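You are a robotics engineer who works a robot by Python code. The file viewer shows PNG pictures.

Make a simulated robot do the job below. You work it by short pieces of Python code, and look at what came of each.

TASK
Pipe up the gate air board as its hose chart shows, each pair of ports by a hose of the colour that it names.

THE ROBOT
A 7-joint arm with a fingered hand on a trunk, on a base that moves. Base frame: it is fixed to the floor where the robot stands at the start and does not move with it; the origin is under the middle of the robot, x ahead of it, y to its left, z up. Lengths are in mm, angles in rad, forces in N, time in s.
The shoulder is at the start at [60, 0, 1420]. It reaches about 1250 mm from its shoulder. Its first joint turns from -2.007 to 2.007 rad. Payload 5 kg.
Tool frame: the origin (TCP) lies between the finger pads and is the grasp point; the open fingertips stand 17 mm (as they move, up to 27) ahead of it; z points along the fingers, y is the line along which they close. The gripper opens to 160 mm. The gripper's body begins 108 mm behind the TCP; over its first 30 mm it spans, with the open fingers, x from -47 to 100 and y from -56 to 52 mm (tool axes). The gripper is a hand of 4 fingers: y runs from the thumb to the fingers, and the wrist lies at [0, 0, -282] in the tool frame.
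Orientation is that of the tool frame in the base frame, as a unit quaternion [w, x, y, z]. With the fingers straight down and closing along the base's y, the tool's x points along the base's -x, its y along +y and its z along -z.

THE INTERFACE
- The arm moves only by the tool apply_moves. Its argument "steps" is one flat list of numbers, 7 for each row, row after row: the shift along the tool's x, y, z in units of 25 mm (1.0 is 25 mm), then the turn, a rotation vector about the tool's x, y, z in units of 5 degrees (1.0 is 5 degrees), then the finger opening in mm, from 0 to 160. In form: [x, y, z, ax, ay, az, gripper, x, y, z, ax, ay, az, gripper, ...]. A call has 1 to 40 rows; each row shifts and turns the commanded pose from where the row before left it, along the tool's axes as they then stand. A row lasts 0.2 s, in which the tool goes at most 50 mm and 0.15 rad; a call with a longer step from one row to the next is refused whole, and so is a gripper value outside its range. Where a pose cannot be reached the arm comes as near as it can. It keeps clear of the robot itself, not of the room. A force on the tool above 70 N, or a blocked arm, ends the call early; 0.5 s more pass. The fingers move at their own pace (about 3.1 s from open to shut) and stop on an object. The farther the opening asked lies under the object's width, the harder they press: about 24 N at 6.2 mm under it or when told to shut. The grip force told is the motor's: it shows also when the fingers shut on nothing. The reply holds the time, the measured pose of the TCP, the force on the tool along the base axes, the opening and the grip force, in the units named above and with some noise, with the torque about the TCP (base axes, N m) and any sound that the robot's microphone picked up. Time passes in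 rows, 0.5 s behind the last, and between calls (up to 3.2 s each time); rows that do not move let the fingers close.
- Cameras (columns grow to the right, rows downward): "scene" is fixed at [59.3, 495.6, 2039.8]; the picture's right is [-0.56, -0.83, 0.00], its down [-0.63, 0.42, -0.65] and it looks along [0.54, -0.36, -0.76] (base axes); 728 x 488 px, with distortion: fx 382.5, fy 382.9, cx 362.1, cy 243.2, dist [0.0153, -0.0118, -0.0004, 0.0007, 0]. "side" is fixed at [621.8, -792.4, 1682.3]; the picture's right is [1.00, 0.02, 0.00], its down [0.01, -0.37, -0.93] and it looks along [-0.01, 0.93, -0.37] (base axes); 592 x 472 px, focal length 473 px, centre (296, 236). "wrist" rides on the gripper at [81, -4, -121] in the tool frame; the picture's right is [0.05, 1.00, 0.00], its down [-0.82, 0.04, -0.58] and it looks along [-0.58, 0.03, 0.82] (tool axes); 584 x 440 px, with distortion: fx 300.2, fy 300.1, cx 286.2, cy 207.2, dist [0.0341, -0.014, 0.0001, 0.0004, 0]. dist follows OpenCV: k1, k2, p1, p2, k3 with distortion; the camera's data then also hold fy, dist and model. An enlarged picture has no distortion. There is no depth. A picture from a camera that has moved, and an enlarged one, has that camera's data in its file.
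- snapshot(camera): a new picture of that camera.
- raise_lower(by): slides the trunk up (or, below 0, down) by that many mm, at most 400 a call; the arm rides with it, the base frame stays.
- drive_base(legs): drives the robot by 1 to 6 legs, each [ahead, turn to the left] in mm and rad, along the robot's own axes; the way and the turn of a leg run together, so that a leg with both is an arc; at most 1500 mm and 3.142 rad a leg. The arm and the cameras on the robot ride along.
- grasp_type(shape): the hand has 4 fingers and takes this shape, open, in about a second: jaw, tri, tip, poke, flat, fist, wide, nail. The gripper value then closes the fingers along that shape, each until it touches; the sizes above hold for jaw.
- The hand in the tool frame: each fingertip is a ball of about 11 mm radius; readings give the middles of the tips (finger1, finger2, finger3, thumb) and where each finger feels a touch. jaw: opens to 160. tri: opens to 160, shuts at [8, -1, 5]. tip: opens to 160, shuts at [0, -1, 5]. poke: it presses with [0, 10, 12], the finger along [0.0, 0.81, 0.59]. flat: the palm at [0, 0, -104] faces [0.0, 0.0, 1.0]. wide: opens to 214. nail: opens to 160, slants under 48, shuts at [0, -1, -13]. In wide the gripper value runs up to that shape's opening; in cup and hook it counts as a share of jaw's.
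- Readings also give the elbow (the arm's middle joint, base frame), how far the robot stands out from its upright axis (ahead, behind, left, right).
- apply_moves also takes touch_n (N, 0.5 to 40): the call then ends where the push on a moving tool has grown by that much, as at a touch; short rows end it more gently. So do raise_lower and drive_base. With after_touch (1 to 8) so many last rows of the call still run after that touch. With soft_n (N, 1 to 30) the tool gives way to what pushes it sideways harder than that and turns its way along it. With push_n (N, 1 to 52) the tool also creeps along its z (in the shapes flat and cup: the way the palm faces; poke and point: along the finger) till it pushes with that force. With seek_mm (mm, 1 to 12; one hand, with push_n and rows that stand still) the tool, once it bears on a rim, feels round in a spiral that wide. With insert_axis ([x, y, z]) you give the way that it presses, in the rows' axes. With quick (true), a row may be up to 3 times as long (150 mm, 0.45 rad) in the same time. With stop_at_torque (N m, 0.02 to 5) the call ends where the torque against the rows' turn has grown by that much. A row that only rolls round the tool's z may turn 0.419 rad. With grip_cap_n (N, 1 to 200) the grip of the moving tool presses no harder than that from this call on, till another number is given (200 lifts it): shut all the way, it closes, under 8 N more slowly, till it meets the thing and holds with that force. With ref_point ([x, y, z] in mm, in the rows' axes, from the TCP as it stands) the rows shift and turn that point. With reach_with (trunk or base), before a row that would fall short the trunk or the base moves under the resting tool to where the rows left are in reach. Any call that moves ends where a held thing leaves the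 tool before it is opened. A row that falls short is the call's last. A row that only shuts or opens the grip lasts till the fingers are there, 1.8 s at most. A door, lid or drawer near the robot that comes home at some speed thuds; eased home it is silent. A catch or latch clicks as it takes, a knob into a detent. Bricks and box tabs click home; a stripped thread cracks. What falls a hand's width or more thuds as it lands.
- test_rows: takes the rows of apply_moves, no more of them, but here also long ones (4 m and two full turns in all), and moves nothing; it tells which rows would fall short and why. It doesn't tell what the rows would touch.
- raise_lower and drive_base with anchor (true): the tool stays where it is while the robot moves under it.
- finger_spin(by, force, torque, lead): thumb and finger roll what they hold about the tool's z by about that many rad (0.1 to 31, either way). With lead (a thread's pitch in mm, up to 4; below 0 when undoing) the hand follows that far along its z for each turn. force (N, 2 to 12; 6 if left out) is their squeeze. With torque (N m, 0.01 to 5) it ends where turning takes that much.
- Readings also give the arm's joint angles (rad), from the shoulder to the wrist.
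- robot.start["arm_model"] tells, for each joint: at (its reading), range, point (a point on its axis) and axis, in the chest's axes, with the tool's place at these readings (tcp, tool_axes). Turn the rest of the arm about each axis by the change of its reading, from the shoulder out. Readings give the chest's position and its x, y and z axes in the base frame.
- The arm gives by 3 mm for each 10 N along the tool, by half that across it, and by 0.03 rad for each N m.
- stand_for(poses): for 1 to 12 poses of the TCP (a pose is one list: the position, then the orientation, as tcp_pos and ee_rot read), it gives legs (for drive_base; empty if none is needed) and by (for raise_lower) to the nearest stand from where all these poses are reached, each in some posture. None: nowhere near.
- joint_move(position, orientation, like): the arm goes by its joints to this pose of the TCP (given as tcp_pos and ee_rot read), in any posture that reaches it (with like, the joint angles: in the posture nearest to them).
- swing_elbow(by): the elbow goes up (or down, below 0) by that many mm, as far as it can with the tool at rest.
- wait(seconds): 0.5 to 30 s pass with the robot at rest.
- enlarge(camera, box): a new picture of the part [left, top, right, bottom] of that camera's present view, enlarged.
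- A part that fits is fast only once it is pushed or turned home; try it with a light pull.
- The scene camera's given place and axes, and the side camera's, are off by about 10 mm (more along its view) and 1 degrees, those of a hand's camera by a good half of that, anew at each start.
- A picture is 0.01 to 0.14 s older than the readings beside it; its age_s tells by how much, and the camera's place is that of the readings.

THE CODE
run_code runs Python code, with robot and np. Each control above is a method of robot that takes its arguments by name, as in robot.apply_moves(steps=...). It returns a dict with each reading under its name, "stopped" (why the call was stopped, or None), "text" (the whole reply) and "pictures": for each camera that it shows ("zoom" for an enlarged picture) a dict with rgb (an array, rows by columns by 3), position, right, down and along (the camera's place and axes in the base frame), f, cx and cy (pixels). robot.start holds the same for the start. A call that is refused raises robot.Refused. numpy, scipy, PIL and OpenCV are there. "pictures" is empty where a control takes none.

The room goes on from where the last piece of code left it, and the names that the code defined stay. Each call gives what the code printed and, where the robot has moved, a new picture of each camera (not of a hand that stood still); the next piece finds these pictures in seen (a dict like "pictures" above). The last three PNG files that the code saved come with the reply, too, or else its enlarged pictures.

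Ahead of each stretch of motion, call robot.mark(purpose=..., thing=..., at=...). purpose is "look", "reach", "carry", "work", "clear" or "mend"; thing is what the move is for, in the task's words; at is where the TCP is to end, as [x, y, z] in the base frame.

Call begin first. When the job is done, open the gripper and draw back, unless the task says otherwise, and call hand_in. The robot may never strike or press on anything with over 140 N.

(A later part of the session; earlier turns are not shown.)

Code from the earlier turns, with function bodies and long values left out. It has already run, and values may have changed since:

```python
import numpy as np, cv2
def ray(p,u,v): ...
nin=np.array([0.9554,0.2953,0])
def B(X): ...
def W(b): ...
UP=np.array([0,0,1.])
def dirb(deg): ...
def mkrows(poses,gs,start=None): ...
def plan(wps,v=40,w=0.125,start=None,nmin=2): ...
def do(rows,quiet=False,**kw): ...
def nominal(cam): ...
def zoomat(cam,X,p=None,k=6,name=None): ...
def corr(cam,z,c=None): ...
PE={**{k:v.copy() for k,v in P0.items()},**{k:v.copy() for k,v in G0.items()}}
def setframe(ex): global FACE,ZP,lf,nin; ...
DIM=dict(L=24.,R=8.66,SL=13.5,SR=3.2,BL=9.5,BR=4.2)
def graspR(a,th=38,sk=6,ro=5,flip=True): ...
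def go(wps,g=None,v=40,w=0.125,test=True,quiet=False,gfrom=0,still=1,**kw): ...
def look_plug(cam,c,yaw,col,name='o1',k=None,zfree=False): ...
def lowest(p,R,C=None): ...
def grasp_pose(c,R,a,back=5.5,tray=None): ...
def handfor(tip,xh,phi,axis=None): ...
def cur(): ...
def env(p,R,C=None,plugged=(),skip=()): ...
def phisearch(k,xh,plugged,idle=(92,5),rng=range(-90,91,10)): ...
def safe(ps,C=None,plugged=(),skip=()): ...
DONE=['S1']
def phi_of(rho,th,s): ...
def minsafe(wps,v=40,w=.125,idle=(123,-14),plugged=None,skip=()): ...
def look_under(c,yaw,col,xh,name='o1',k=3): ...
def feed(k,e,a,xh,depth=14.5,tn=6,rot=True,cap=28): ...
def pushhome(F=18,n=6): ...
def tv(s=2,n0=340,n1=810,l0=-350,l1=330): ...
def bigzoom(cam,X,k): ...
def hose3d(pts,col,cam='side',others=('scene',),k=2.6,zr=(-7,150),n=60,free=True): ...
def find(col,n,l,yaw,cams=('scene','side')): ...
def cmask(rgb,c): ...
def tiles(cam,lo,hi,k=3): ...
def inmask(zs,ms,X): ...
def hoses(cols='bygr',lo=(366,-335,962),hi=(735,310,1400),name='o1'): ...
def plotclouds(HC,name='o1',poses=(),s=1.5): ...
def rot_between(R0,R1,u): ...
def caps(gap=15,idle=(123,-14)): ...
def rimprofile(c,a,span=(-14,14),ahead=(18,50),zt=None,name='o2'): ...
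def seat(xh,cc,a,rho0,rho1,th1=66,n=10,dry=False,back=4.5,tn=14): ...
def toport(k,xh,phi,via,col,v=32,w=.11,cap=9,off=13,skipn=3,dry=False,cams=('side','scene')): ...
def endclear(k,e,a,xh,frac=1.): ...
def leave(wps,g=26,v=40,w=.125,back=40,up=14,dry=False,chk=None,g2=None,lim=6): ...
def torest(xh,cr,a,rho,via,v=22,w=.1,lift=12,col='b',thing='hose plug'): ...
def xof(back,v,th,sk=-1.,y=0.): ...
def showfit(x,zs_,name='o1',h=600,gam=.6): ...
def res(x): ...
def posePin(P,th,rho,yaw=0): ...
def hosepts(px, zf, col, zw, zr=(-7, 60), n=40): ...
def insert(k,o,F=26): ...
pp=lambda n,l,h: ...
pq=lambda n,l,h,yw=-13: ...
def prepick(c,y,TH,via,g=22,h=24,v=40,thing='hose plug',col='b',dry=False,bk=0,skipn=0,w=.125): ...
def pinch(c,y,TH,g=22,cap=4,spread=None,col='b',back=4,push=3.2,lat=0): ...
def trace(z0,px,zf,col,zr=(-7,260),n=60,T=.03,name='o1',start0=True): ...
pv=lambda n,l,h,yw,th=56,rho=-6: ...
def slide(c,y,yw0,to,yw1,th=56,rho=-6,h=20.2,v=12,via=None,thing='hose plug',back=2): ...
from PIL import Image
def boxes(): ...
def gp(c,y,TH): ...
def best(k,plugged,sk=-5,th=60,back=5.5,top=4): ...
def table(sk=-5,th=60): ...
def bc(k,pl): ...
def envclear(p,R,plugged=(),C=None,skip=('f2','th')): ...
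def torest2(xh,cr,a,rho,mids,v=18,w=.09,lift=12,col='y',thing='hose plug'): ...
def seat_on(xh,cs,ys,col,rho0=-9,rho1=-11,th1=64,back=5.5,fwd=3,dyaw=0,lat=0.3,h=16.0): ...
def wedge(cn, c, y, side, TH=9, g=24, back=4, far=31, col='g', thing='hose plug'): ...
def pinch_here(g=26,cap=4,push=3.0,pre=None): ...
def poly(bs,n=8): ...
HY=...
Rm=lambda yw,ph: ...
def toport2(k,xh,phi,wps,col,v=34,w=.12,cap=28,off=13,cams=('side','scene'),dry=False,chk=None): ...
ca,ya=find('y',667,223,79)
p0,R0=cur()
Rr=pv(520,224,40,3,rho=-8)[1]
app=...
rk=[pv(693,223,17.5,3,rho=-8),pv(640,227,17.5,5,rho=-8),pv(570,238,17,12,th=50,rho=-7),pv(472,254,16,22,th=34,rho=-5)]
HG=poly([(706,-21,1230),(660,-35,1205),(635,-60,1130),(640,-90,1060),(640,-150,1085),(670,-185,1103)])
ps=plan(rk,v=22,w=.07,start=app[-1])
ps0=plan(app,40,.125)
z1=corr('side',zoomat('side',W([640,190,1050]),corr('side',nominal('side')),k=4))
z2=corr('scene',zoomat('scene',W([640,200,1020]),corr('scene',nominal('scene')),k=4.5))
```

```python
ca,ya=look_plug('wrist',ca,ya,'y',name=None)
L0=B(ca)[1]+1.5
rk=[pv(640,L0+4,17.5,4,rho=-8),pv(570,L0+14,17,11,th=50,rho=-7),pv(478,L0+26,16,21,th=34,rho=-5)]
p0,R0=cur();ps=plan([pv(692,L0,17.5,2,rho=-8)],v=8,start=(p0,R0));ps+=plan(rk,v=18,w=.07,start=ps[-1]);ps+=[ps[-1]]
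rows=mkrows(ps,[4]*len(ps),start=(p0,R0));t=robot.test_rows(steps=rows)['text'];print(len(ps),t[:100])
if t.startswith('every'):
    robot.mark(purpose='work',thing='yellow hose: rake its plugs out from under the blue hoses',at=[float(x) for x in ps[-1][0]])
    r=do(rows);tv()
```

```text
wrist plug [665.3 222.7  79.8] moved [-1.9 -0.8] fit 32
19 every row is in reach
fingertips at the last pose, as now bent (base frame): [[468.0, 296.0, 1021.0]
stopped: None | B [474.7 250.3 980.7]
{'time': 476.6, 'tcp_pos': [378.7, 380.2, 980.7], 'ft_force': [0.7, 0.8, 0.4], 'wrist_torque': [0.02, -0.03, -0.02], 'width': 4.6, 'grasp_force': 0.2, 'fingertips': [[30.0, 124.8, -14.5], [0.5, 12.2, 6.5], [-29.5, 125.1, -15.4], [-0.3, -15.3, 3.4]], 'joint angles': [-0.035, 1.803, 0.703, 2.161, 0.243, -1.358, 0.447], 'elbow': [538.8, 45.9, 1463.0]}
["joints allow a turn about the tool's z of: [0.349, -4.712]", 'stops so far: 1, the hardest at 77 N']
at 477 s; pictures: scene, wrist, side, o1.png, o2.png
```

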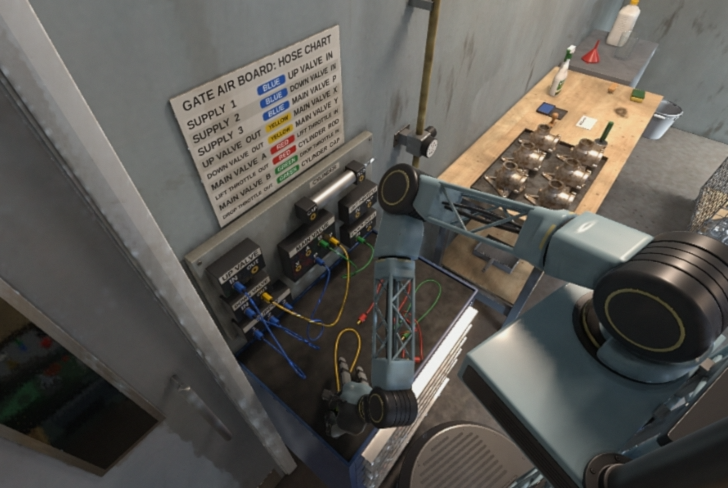

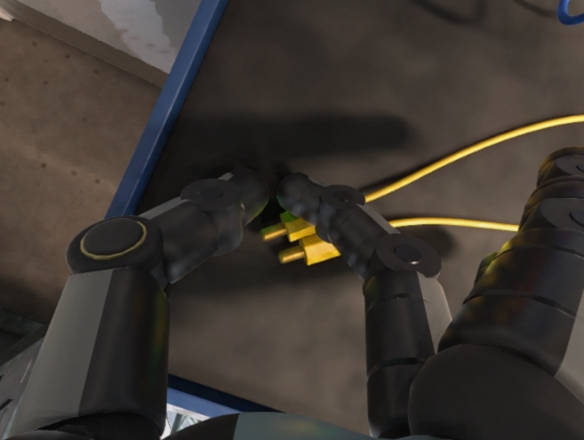

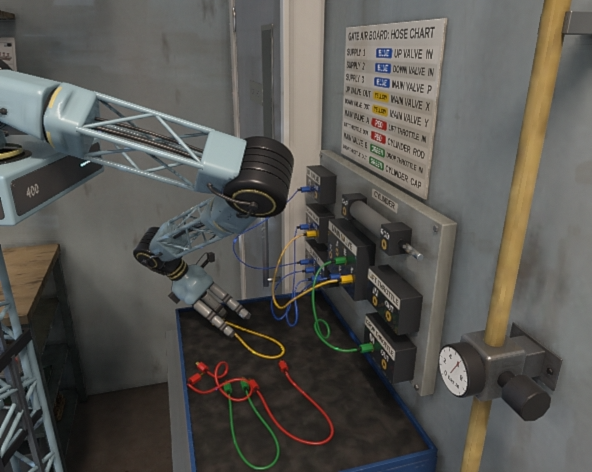

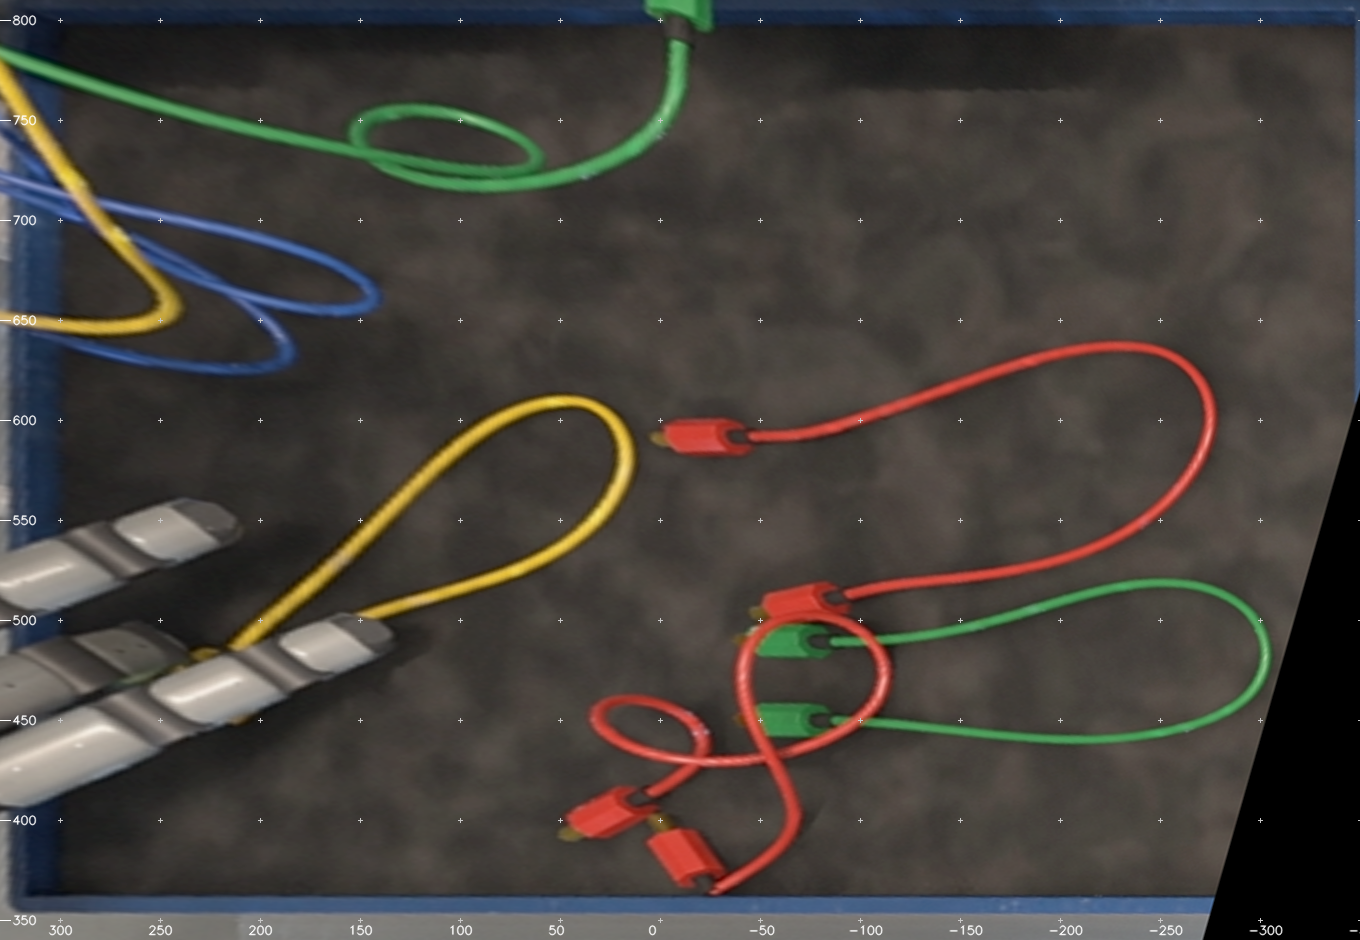

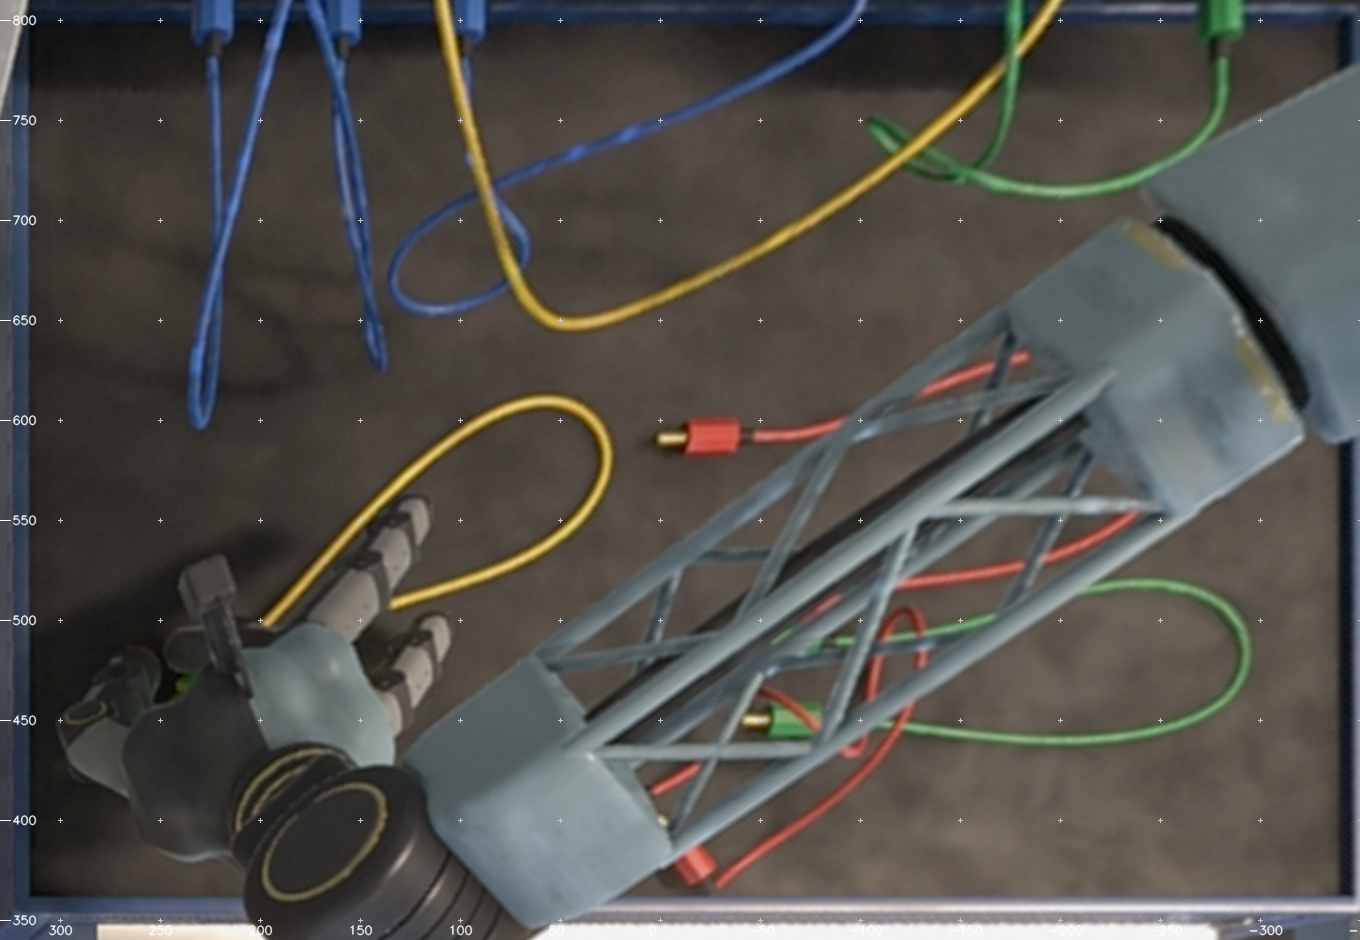

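```python
zw=corr('wrist',seen['wrist'])
def onz(z,u,v,h=0): o_,d_=ray(z,u,v);return o_+d_*((ZP+h-o_[2])/d_[2])
ta,tb=onz(zw,263,236),onz(zw,280,258);fa,fb=onz(zw,286,229),onz(zw,304,251);print(B(ta),B(fa),B(tb),B(fb))
ya=np.degrees(np.arctan2(*(B(ta-fa)[[1,0]])));yb=np.degrees(np.arctan2(*(B(tb-fb)[[1,0]])));print(ya,yb)
y=(ya+yb)/2;ca=ta-dirb(y)*25.7;c=tb-dirb(y)*25.7;print(B(ca),B(c))
TH=9;Rg=graspR(dirb(y),TH,0,-1.8);pg=grasp_pose(c,Rg,dirb(y),back=4);p0,R0=cur()
wps=[(p0+W([5,2,22]),R0),(p0+W([-8,-14,40]),rot_between(R0,Rg,.45)),(pg+UP*27-Rg[:,1]*10,Rg)]
ps=plan(wps,30,.13);print([x[0] for x in safe(ps,caps(gap=24),DONE)])
robot.mark(purpose='reach',thing='yellow hose plug',at=[float(x) for x in pg])
r=go(wps,g=24,v=30,w=.13,gfrom=2)
if r: o=look_plug('wrist',c,y,'y')
```

```text
[452.72825759 245.41258856 968.27233203] [461.26043535 235.22036966 968.27233203] [445.17897291 231.80600741 968.27233203] [453.93494791 220.86796103 968.27233203]
129.93359788850708 128.67749211711728
[469.00807064 225.52647062 968.27233203] [461.45878596 211.91988946 968.27233203]
[13.1, 27.5, 32.4, 36.2, 38.9, 40.7, 41.7, 42.1, 42.1, 41.8, 41.1, 40.1, 38.5, 36.4, 33.4, 30.4, 29.3]
stopped: None | B [ 458.3  202.4 1007. ]
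{'time': 480.6, 'tcp_pos': [377.3, 329.6, 1007.0], 'ft_force': [0.2, -0.4, 0.0], 'wrist_torque': [0.0, -0.01, 0.04], 'width': 24.4, 'grasp_force': 0.0, 'fingertips': [[30.0, 124.8, -14.5], [-0.1, 23.3, 6.0], [-29.5, 125.1, -15.4], [-0.7, -25.4, 3.5]], 'joint angles': [-0.562, 1.225, 0.152, 2.033, 0.187, -0.024, -0.548], 'elbow': [466.0, 260.6, 1743.2]}
["joints allow a turn about the tool's z of: [5.061, -4.363]", 'stops so far: 1, the hardest at 77 N']
err [1.4 0.4 0.7] [ 0.01  0.28 -0.17]
wrist plug [464.7 211.1 129. ] moved [ 3.3 -0.8] fit 68
at 481 s; pictures: scene, wrist, side, o1.png
```

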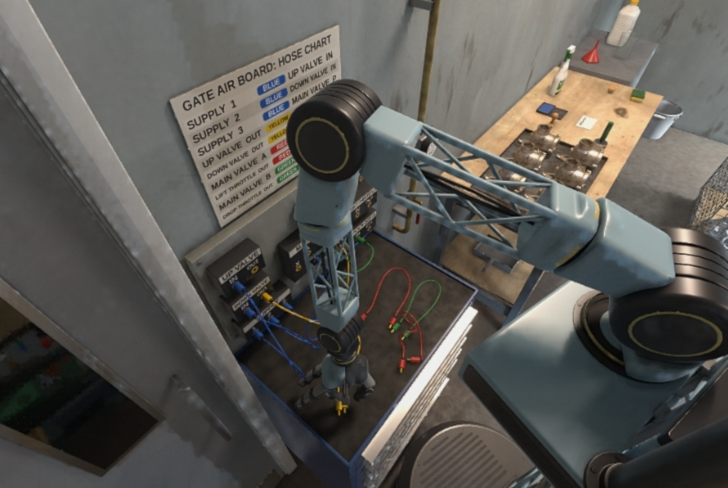

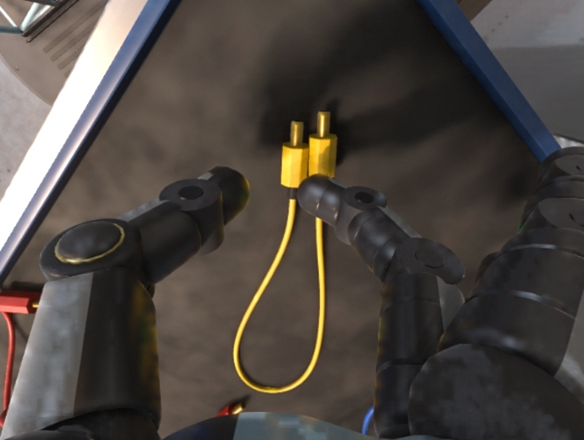

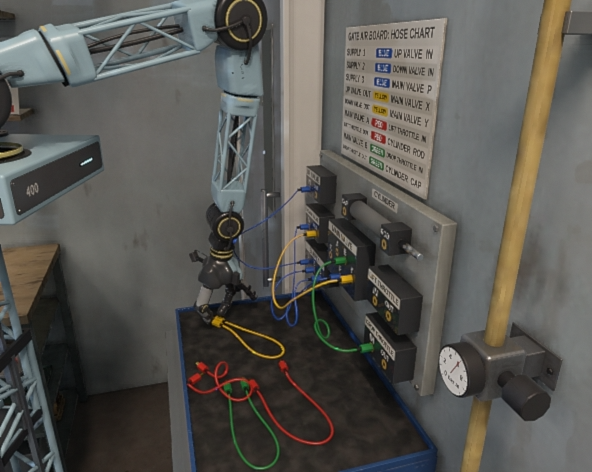

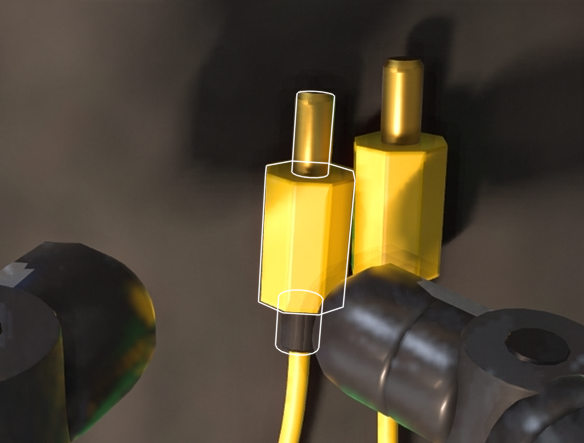

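```python
c,y=o
ca=c+dirb(y-90)*16.3+dirb(y)*5.5
o=wedge(ca,c,y,+1,back=2.5,col='y',thing='yellow hose plug')
```

```text
h0 12.0 s0 -7.0 end [439.7 186.7 982.6] {'f2': (5.6, 'tray'), 'th': (7.0, 'tray'), 'f1': (25.0, 'rimL'), 'f3': (16.0, 'tray'), 'cam': (147.5, 'rimF'), 'palm': (116.9, 'tray')}
stopped: None | B [438.1 188.9 980.4]
{'time': 483.3, 'tcp_pos': [362.0, 310.7, 980.4], 'ft_force': [0.0, 0.7, -0.4], 'wrist_torque': [0.03, 0.01, 0.01], 'width': 22.8, 'grasp_force': 0.1, 'fingertips': [[30.0, 124.8, -14.5], [0.0, 22.7, 7.2], [-29.5, 125.1, -15.4], [-0.7, -25.4, 3.5]], 'joint angles': [-0.541, 1.281, 0.157, 2.044, 0.169, -0.087, -0.555], 'elbow': [476.1, 257.5, 1713.7]}
["joints allow a turn about the tool's z of: [5.236, -4.538]", 'stops so far: 1, the hardest at 77 N']
wrist plug [440.2 190.1 134.7] moved [ 0.5 -0.8] fit 18
at 483 s; pictures: scene, wrist, side, o1.png
```

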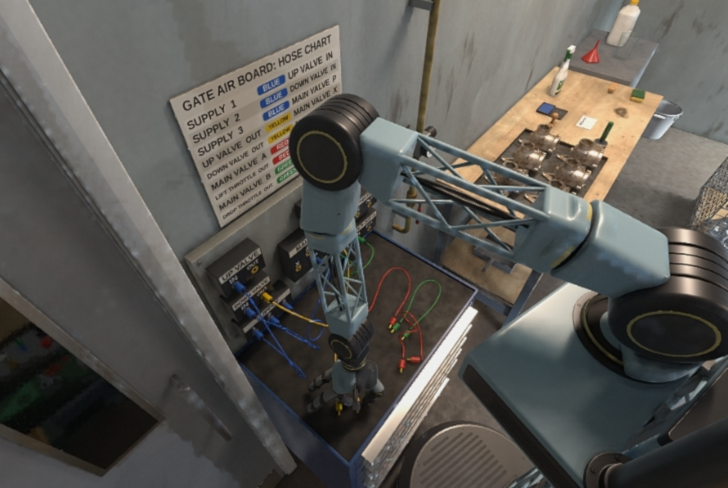

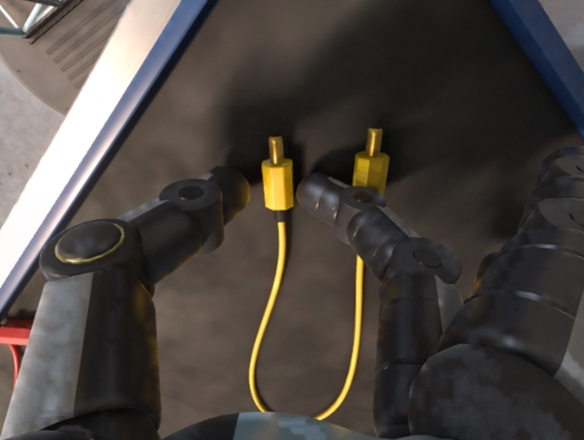

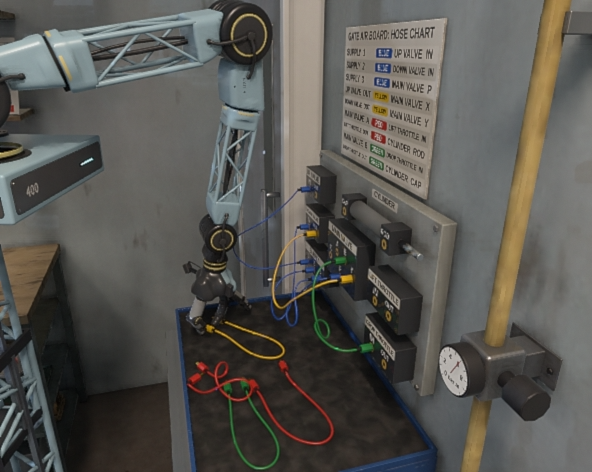

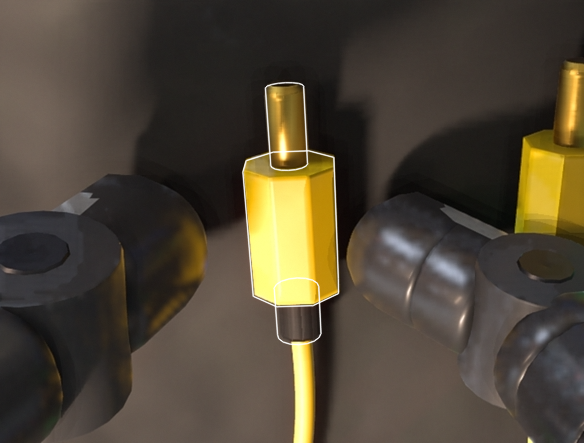

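```python
c,y=o
robot.mark(purpose='reach',thing='yellow hose plug',at=[float(x) for x in c])
xh=pinch(c,y-1.5,TH,g=20,col='y',back=4,push=3)
cs,ys=look_plug('wrist',ca,131,'y',name='o2')
for sk in (-2.5,-6):
    phisearch('X',xof(5.8,-.5,61,sk),DONE,idle=(94,4.5),rng=list(range(-115,-70,5))+list(range(35,61,5))+list(range(95,125,5)))
```

```text
down [443.6 186.6 980.9] [-0.1, 0.4, -0.7] []
stopped: None | B [443.8 187.4 979.7]
{'time': 486.6, 'tcp_pos': [367.9, 311.0, 979.7], 'ft_force': [-0.2, 0.2, 5.1], 'wrist_torque': [-0.02, -0.02, -0.01], 'width': 12.3, 'grasp_force': 4.4, 'fingertips': [[29.9, 111.8, -4.9], [0.6, 15.0, 6.0], [-30.2, 108.6, -3.0], [0.0, -19.6, 4.3]], 'joint angles': [-0.559, 1.283, 0.141, 2.03, 0.136, -0.073, -0.586], 'elbow': [472.5, 264.6, 1714.1]}
['mean force: [0.16, 0.15, 1.89]', 'touch: [-, [-0.8, 7.4, 7.3], -, [-3.0, -13.5, 12.8]]', "joints allow a turn about the tool's z of: [5.236, -4.363]", 'stops so far: 1, the hardest at 77 N']
x0 [ 2.1  0.  11.1  9.   0.   0. ]
in hand [ 3.7 -1.2 11.5  8.6  0.1  6.9] fit 39 tip [421.1 209.7 968.3] pitch 0.2 yaw 133.3
wrist plug [473.  227.7 132.9] moved [-1.   2.1] fit 47
X -115:24(f3/main) -110:19(f1/main) -105:11(f1/main) -100:4(f1/main) -95:1(f1/main) -90:0(f1/main) -85:1(f1/main) -80:2(f1/main) -75:2(f1/main) 35:-7(f1/main) 40:-3(f1/main) 45:2(f1/main) 50:4(f1/P) 55:5(f1/P) 60:6(f1/P) 95:15(f3/S3) 100:12(f3/S3) 105:12(f3/S3) 110:13(f3/S3) 115:9(f1/sup) 120:1(f1/sup)
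X -115:18(f1/main) -110:11(f1/main) -105:6(f1/main) -100:5(f1/main) -95:5(f1/main) -90:6(f1/main) -85:6(f1/main) -80:6(f1/main) -75:4(f1/main) 35:3(f1/main) 40:4(f1/P) 45:4(f1/P) 50:6(f1/P) 55:8(f1/P) 60:10(f1/P) 95:15(f3/S3) 100:16(f3/S3) 105:16(f1/sup) 110:8(f1/sup) 115:2(f1/sup) 120:-1(f1/sup)
at 487 s; pictures: scene, wrist, side, o1.png, o2.png
```

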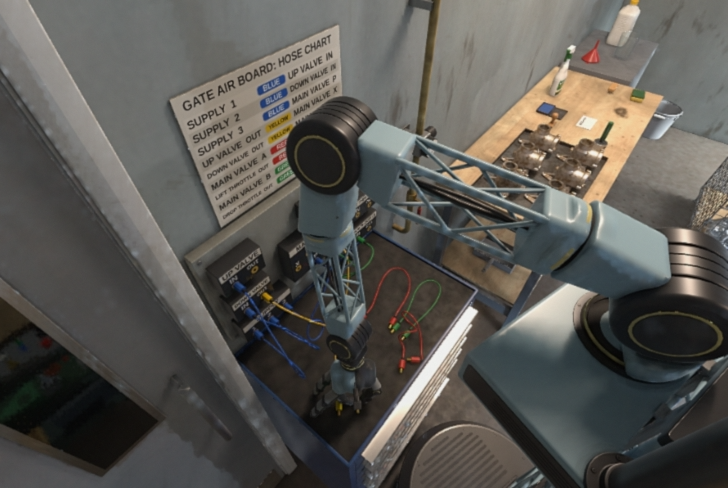

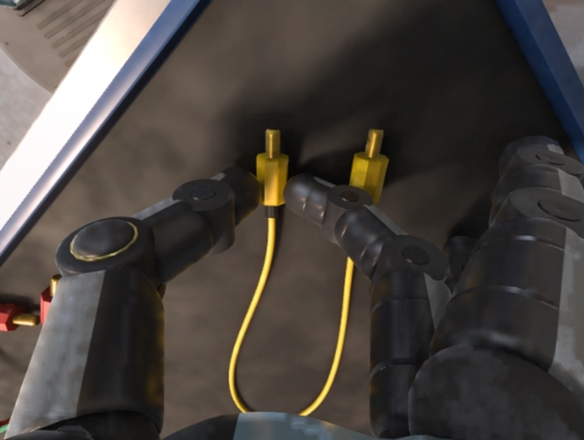

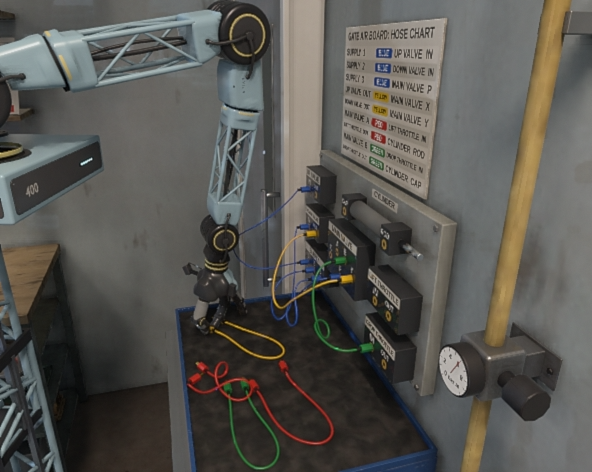

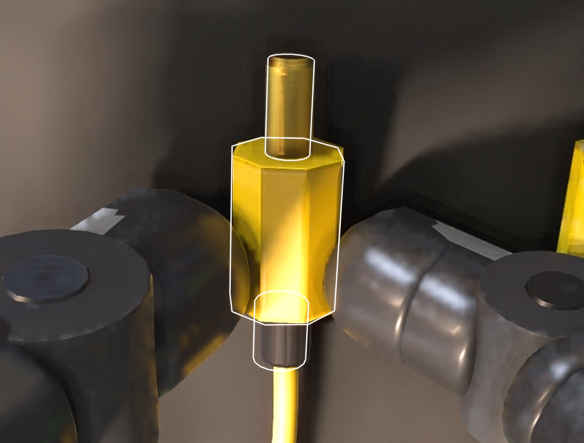

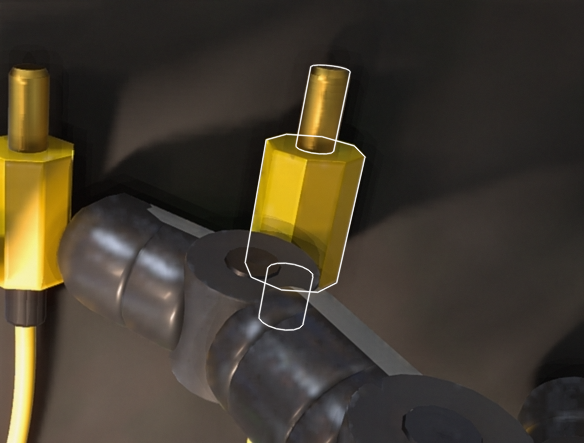

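```python
a=dirb(111);xh=np.array([3.4,-1,11.5,8.6,-1,0])
xh2=torest2(xh,cs+dirb(ys)*2+UP*16.4,a,-9,[([455,200,1005],.4,0)],v=14,col='y',thing='yellow hose plug')
if xh2 is not None: cs2,ys2=look_under(cs,ys,'y',xh2,name='o2')
```

```text
tilts [8, 8, 8, 8, 8, 8, 8, 8, 8, 8, 8] f3 low [1.6, 6.6, 10.6, 14.6, 25.9, 34.8, 38.9, 42.2, 43.6, 43.9, 43.9]
11 min 0 (10.7, 'f1/tray')
stopped: None | B [ 472.4  224.4 1002.4]
{'time': 489.3, 'tcp_pos': [384.2, 354.8, 1002.4], 'ft_force': [-1.1, 0.1, -0.2], 'wrist_torque': [0.02, -0.01, 0.02], 'width': 11.2, 'grasp_force': 3.7, 'fingertips': [[29.6, 106.4, -0.7], [-0.6, 14.0, 5.5], [-29.2, 105.1, -1.0], [-0.2, -17.4, 3.1]], 'joint angles': [-0.447, 1.278, 0.284, 2.115, 0.26, -0.387, -0.398], 'elbow': [497.5, 220.5, 1716.7]}
['touch: [-, [-1.2, 6.0, 7.4], -, [0.5, -6.8, 8.9]]', "joints allow a turn about the tool's z of: [3.316, -4.712]", 'stops so far: 1, the hardest at 77 N']
in hand [ 5.1 -1.2 11.   5.3 -0.7 21.2] fit 76 tip [461.  252.9 992.7] pitch 3.4 yaw 111.2
under [471.  223.6 127. ] moved [-2.  -4.2] fit 28 held [470.3 229.  991.2]
at 489 s; pictures: scene, wrist, side, o1.png, o2.png
```

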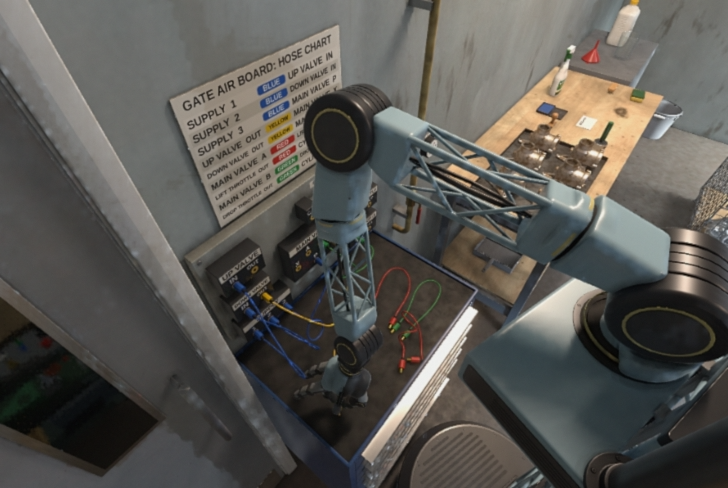

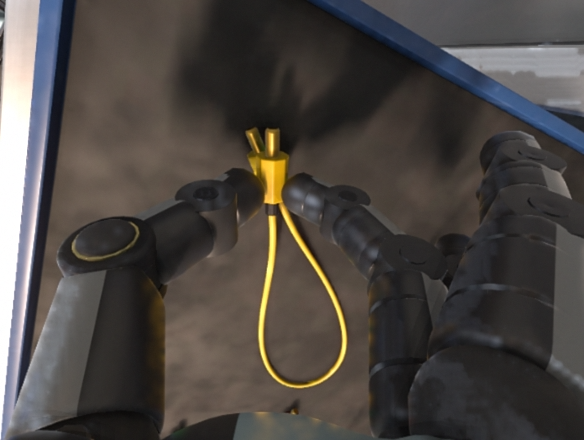

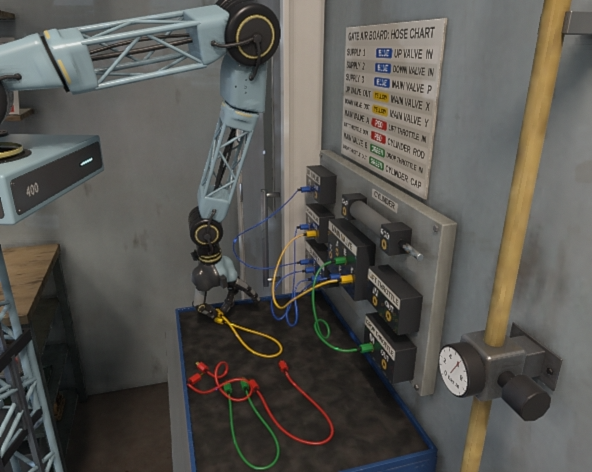

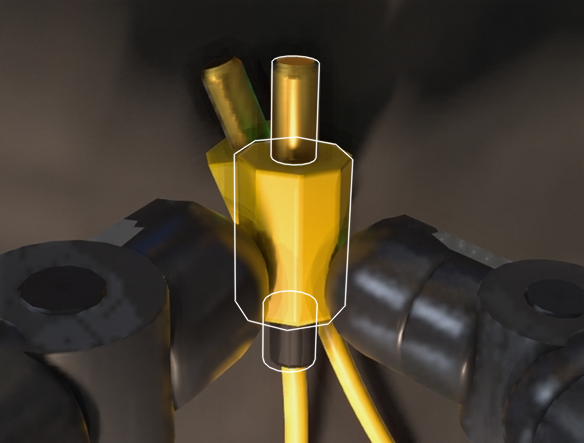

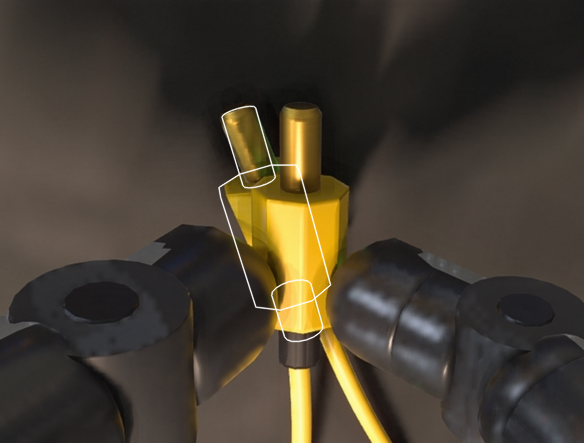

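```python
cs,ys=W([472.2,224.8,ZP]),130.5;xh=np.array([4,-1.2,11.6,7,-1,0])
x2=seat_on(xh,cs,ys,'y',dyaw=-19,back=5.8,th1=65,fwd=2,lat=0)
```

```text
low {'f2': 16.3, 'th': 8.0, 'f1': 68.7, 'f3': 15.1, 'cam': 106.1, 'palm': 19.3} env (np.float64(19.2), 'palm', 'tray') (np.float64(45.6), 'f1', 'rimL')
stopped: None | B [474.7 217.5 986.6]
{'time': 494.2, 'tcp_pos': [388.5, 348.9, 986.6], 'ft_force': [-0.5, -0.6, 0.7], 'wrist_torque': [-0.02, 0.01, 0.04], 'width': 9.7, 'grasp_force': 1.3, 'fingertips': [[30.0, 117.2, -8.9], [-0.2, 15.7, 6.8], [-30.3, 116.4, -9.2], [0.0, -18.6, 4.6]], 'joint angles': [0.384, 1.792, 0.618, 1.702, 0.229, 0.555, -1.23], 'elbow': [513.0, -156.6, 1470.4]}
['touch: [-, [0.3, 8.2, 6.7], -, [1.5, -8.0, 4.2]]', "joints allow a turn about the tool's z of: [4.887, -0.698]", 'stops so far: 1, the hardest at 77 N']
in hand [ 5.9 -0.7  7.8 51.1 -0.7 23. ] fit 67 tip [462.9 248.3 993.8] pitch 13.6 yaw 112.3
at 494 s; pictures: scene, wrist, side, o1.png
```

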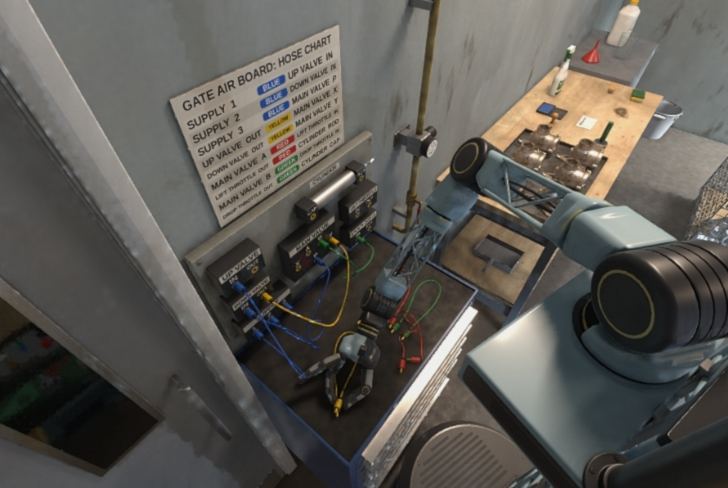

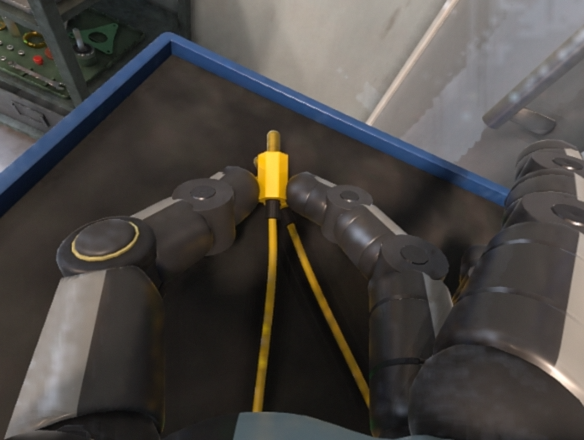

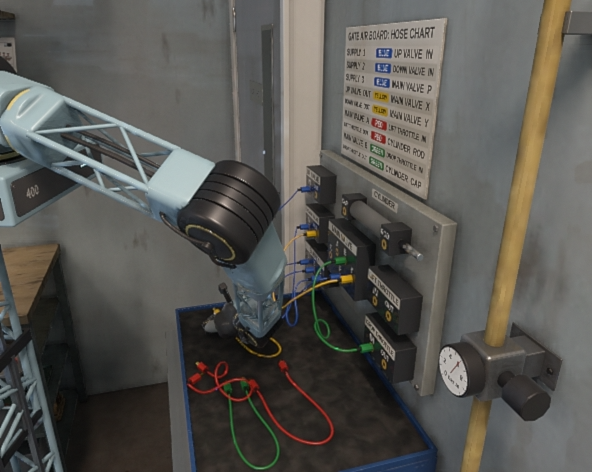

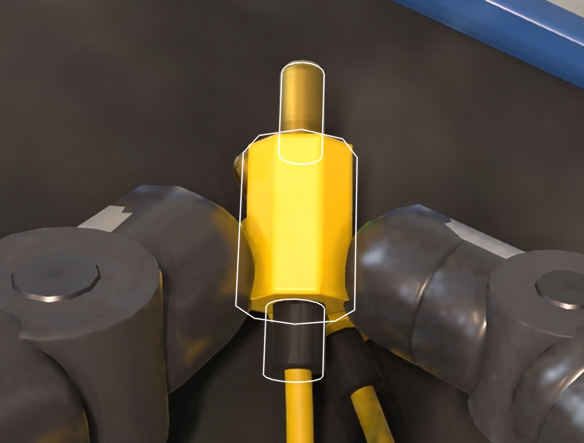

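```python
xh=x2.copy()
for sk in (-.7,-3):
    x_=xh.copy();x_[4]=sk;phisearch('X',x_,DONE,idle=(94,4.5),rng=list(range(45,121,5)))
for phi in (85,100):
    p,R=handfor(PE['X']+nin*DIM['SL'],xh,phi);print(phi,env(p,R,caps(idle=(94,4.5)),DONE),[B(p+R@t).round(0) for t in ([30,94,4.5],[-30,94,4.5],[91,-4,-140],[0,0,-282])])
```

```text
X 45:-3(f1/main) 50:3(f1/main) 55:4(f1/P) 60:3(f1/P) 65:3(f1/P) 70:5(f1/P) 75:8(f1/P) 80:11(f1/P) 85:15(f1/P) 90:14(cam/Y) 95:15(cam/Y) 100:14(f3/S3) 105:12(f3/S3) 110:11(f3/S3) 115:9(f1/sup) 120:1(f1/sup)
X 45:2(f1/main) 50:4(f1/P) 55:3(f1/P) 60:3(f1/P) 65:4(f1/P) 70:6(f1/P) 75:10(f1/P) 80:13(f1/P) 85:16(cam/Y) 90:14(cam/Y) 95:17(cam/Y) 100:14(f3/S3) 105:14(f3/S3) 110:12(f1/sup) 115:4(f1/sup) 120:-4(f1/sup)
85 {'f2': (5.9, 'main'), 'th': (5.0, 'main'), 'f1': (15.0, 'P'), 'f3': (30.8, 'sup'), 'cam': (17.5, 'Y'), 'palm': (34.0, 'B')} [array([ 740.,   44., 1111.]), array([ 702.,   91., 1108.]), array([ 667.,  -86., 1220.]), array([ 499., -105., 1219.])]
100 {'f2': (5.9, 'main'), 'th': (5.0, 'main'), 'f1': (28.4, 'P'), 'f3': (13.8, 'S3'), 'cam': (20.3, 'Y'), 'palm': (40.6, 'P')} [array([ 740.,   69., 1107.]), array([ 702.,  115., 1117.]), array([ 667.,  -85., 1178.]), array([ 499., -102., 1173.])]
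at 494 s; pictures: none, as the robot has not moved
```

```python
p0,R0=cur();phi=68;pi,Ri=handfor(PE['X']-nin*13,xh,phi)
wps=[(p0+W([-2,-2,22]),R0),(W([478,165,1075]),rot_between(R0,Ri,.2)),(W([530,80,1175]),rot_between(R0,Ri,.65)),(W([615,68,1212]),rot_between(R0,Ri,.97))]
o=toport2('X',xh,phi,wps,'y',chk=HY)
```

```text
22 min 21 (19.4, 'f1/P') [12.8, 32.4, 47.7, 59.2, 68.2, 76.6, 84.6, 92.0, 99.0, 105.5, 106.6, 100.2, 92.9, 86.2, 80.1, 73.5, 66.5, 59.2, 48.3, 36.2, 23.4, 19.4]
hose [48.4, 47.7, 53.1, 42.1, 32.4, 20.8, 16.7, 16.7, 25.1, 26.6, 26.2, 21.6, 16.6, 11.8, 8.1, 5.2, 1.7, -2.5, -9.2, -7.4, -2.8, -0.1]
stopped: None | B [ 690.2   72.2 1203.7]
{'time': 499.9, 'tcp_pos': [637.5, 274.3, 1203.7], 'ft_force': [-0.4, 0.1, -0.1], 'wrist_torque': [-0.01, 0.0, -0.04], 'width': 10.0, 'grasp_force': 11.3, 'fingertips': [[30.7, 93.1, 4.9], [0.4, 15.5, 5.9], [-29.9, 91.3, 4.5], [0.0, -17.0, 3.8]], 'joint angles': [0.862, 1.765, 0.873, 2.122, 2.236, 0.536, -1.351], 'elbow': [400.7, -346.6, 1491.7]}
['touch: [-, [0.2, 8.0, 5.3], -, [0.5, -8.3, 4.1]]', "joints allow a turn about the tool's z of: [0.175, -3.142]", 'stops so far: 1, the hardest at 77 N']
err [-1.4  0.6 -0.3] [ 0.3  -0.15  0.2 ]
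in hand [ 5.7 -0.5  8.  48.6 -3.6 39.1] fit 47 tip [ 724.7   72.  1203.1] pitch 3.7 yaw -1.1
wrist ring off [1.1 2. ] q 0.6; side ring off [ 0.  -0.2] q 0.39; scene ring off [-0.   0.1] q 0.58; side depth 1.8 score 0.67 lever 0.07; scene depth 1.8 score 0.57 lever 0.9; 
port - tip [12.9 -1.4  0.7] depth shift 1.8
at 501 s; pictures: scene, wrist, side, o1.png, o2.png
```

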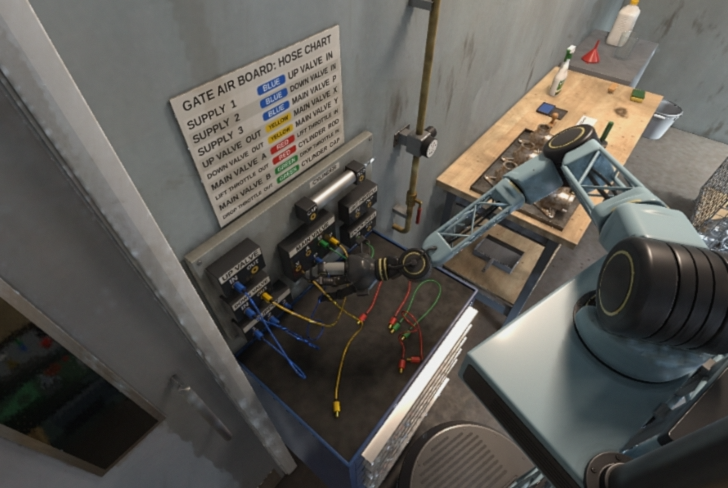

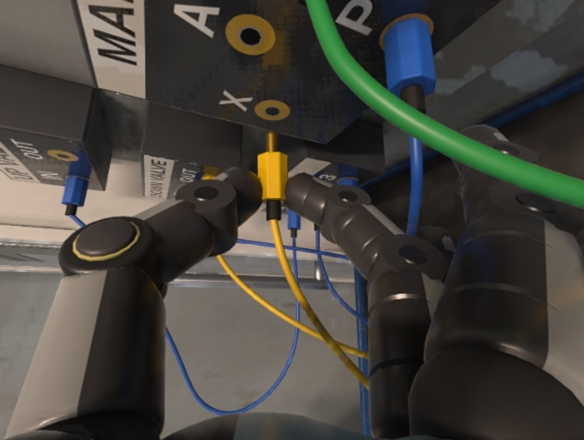

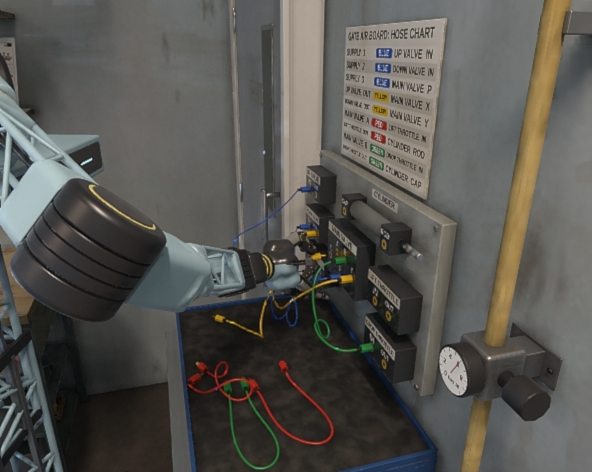

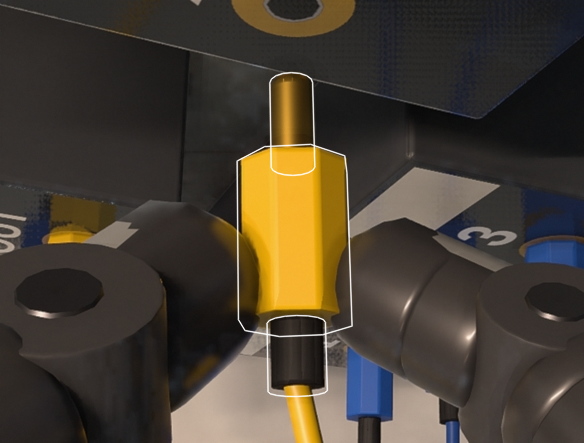

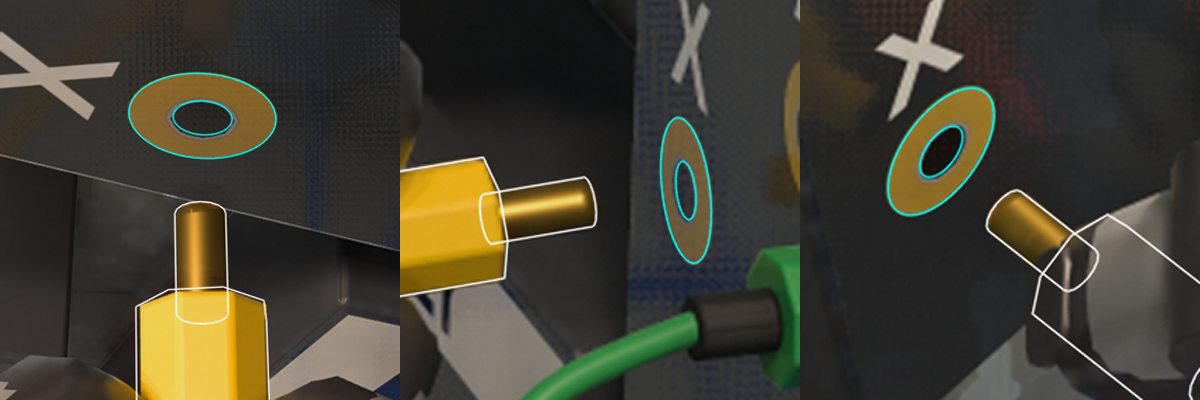

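```python
r=insert('X',o)
c,y=find('y',472,226,130)
```

```text
{'f2': (9.6, 'main'), 'th': (6.7, 'main'), 'f1': (6.1, 'P'), 'f3': (44.8, 'P'), 'cam': (47.7, 'main'), 'palm': (35.7, 'B')}
stopped: stopped in row 11: the force on the tool changed by as much as was asked; the commanded pose now lies on the row's line, as far along as the tool got | B [ 711.5   71.6 1206.3]
{'time': 503.6, 'tcp_pos': [658.0, 280.1, 1206.3], 'ft_force': [0.0, -0.8, -0.3], 'wrist_torque': [-0.01, 0.02, -0.02], 'width': 9.9, 'grasp_force': 24.0, 'fingertips': [[30.4, 94.1, 5.0], [0.4, 15.5, 5.9], [-30.0, 94.6, 5.4], [-0.2, -16.5, 3.6]], 'joint angles': [0.819, 1.705, 0.904, 2.094, 2.325, 0.471, -1.309], 'elbow': [420.9, -337.4, 1521.4]}
['touch: [-, [-0.8, 9.0, 6.5], -, [-0.2, -6.9, 4.1]]', "joints allow a turn about the tool's z of: [0.524, -3.316]", 'stops so far: 1, the hardest at 77 N', "stopped in row 11: the force on the tool changed by as much as was asked; the commanded pose now lies on the row's line, as far along as the tool got"]
stem in by 9.5
stopped: None | B [ 719.3   71.7 1207.5]
{'time': 505.1, 'tcp_pos': [665.4, 282.5, 1207.5], 'ft_force': [-19.4, -7.8, 0.0], 'wrist_torque': [-0.04, 0.1, 0.0], 'width': 11.4, 'grasp_force': 23.6, 'fingertips': [[29.2, 92.9, 3.1], [0.4, 15.5, 5.9], [-30.2, 93.9, 4.7], [0.5, -15.1, 3.4]], 'joint angles': [0.806, 1.702, 0.915, 2.073, 2.321, 0.454, -1.29], 'elbow': [423.4, -329.3, 1520.1]}
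['mean force: [-12.57, -5.49, 0.74]', 'touch: [-, [0.1, 9.1, 5.4], -, [0.4, -5.8, 2.5]]', "joints allow a turn about the tool's z of: [0.524, -3.316]", 'heard: snap', 'stops so far: 1, the hardest at 77 N']
['S1', 'S2', 'DI', 'UI', 'P', 'S3', 'Y', 'DO', 'B', 'TI', 'X']
scene plug [473.7 233.1 134.3] moved [1.7 7.1] fit 39
side plug [474.1 234.7 136.2] moved [2.1 8.7] fit 42
at 505 s; pictures: scene, wrist, side, o2.png
```

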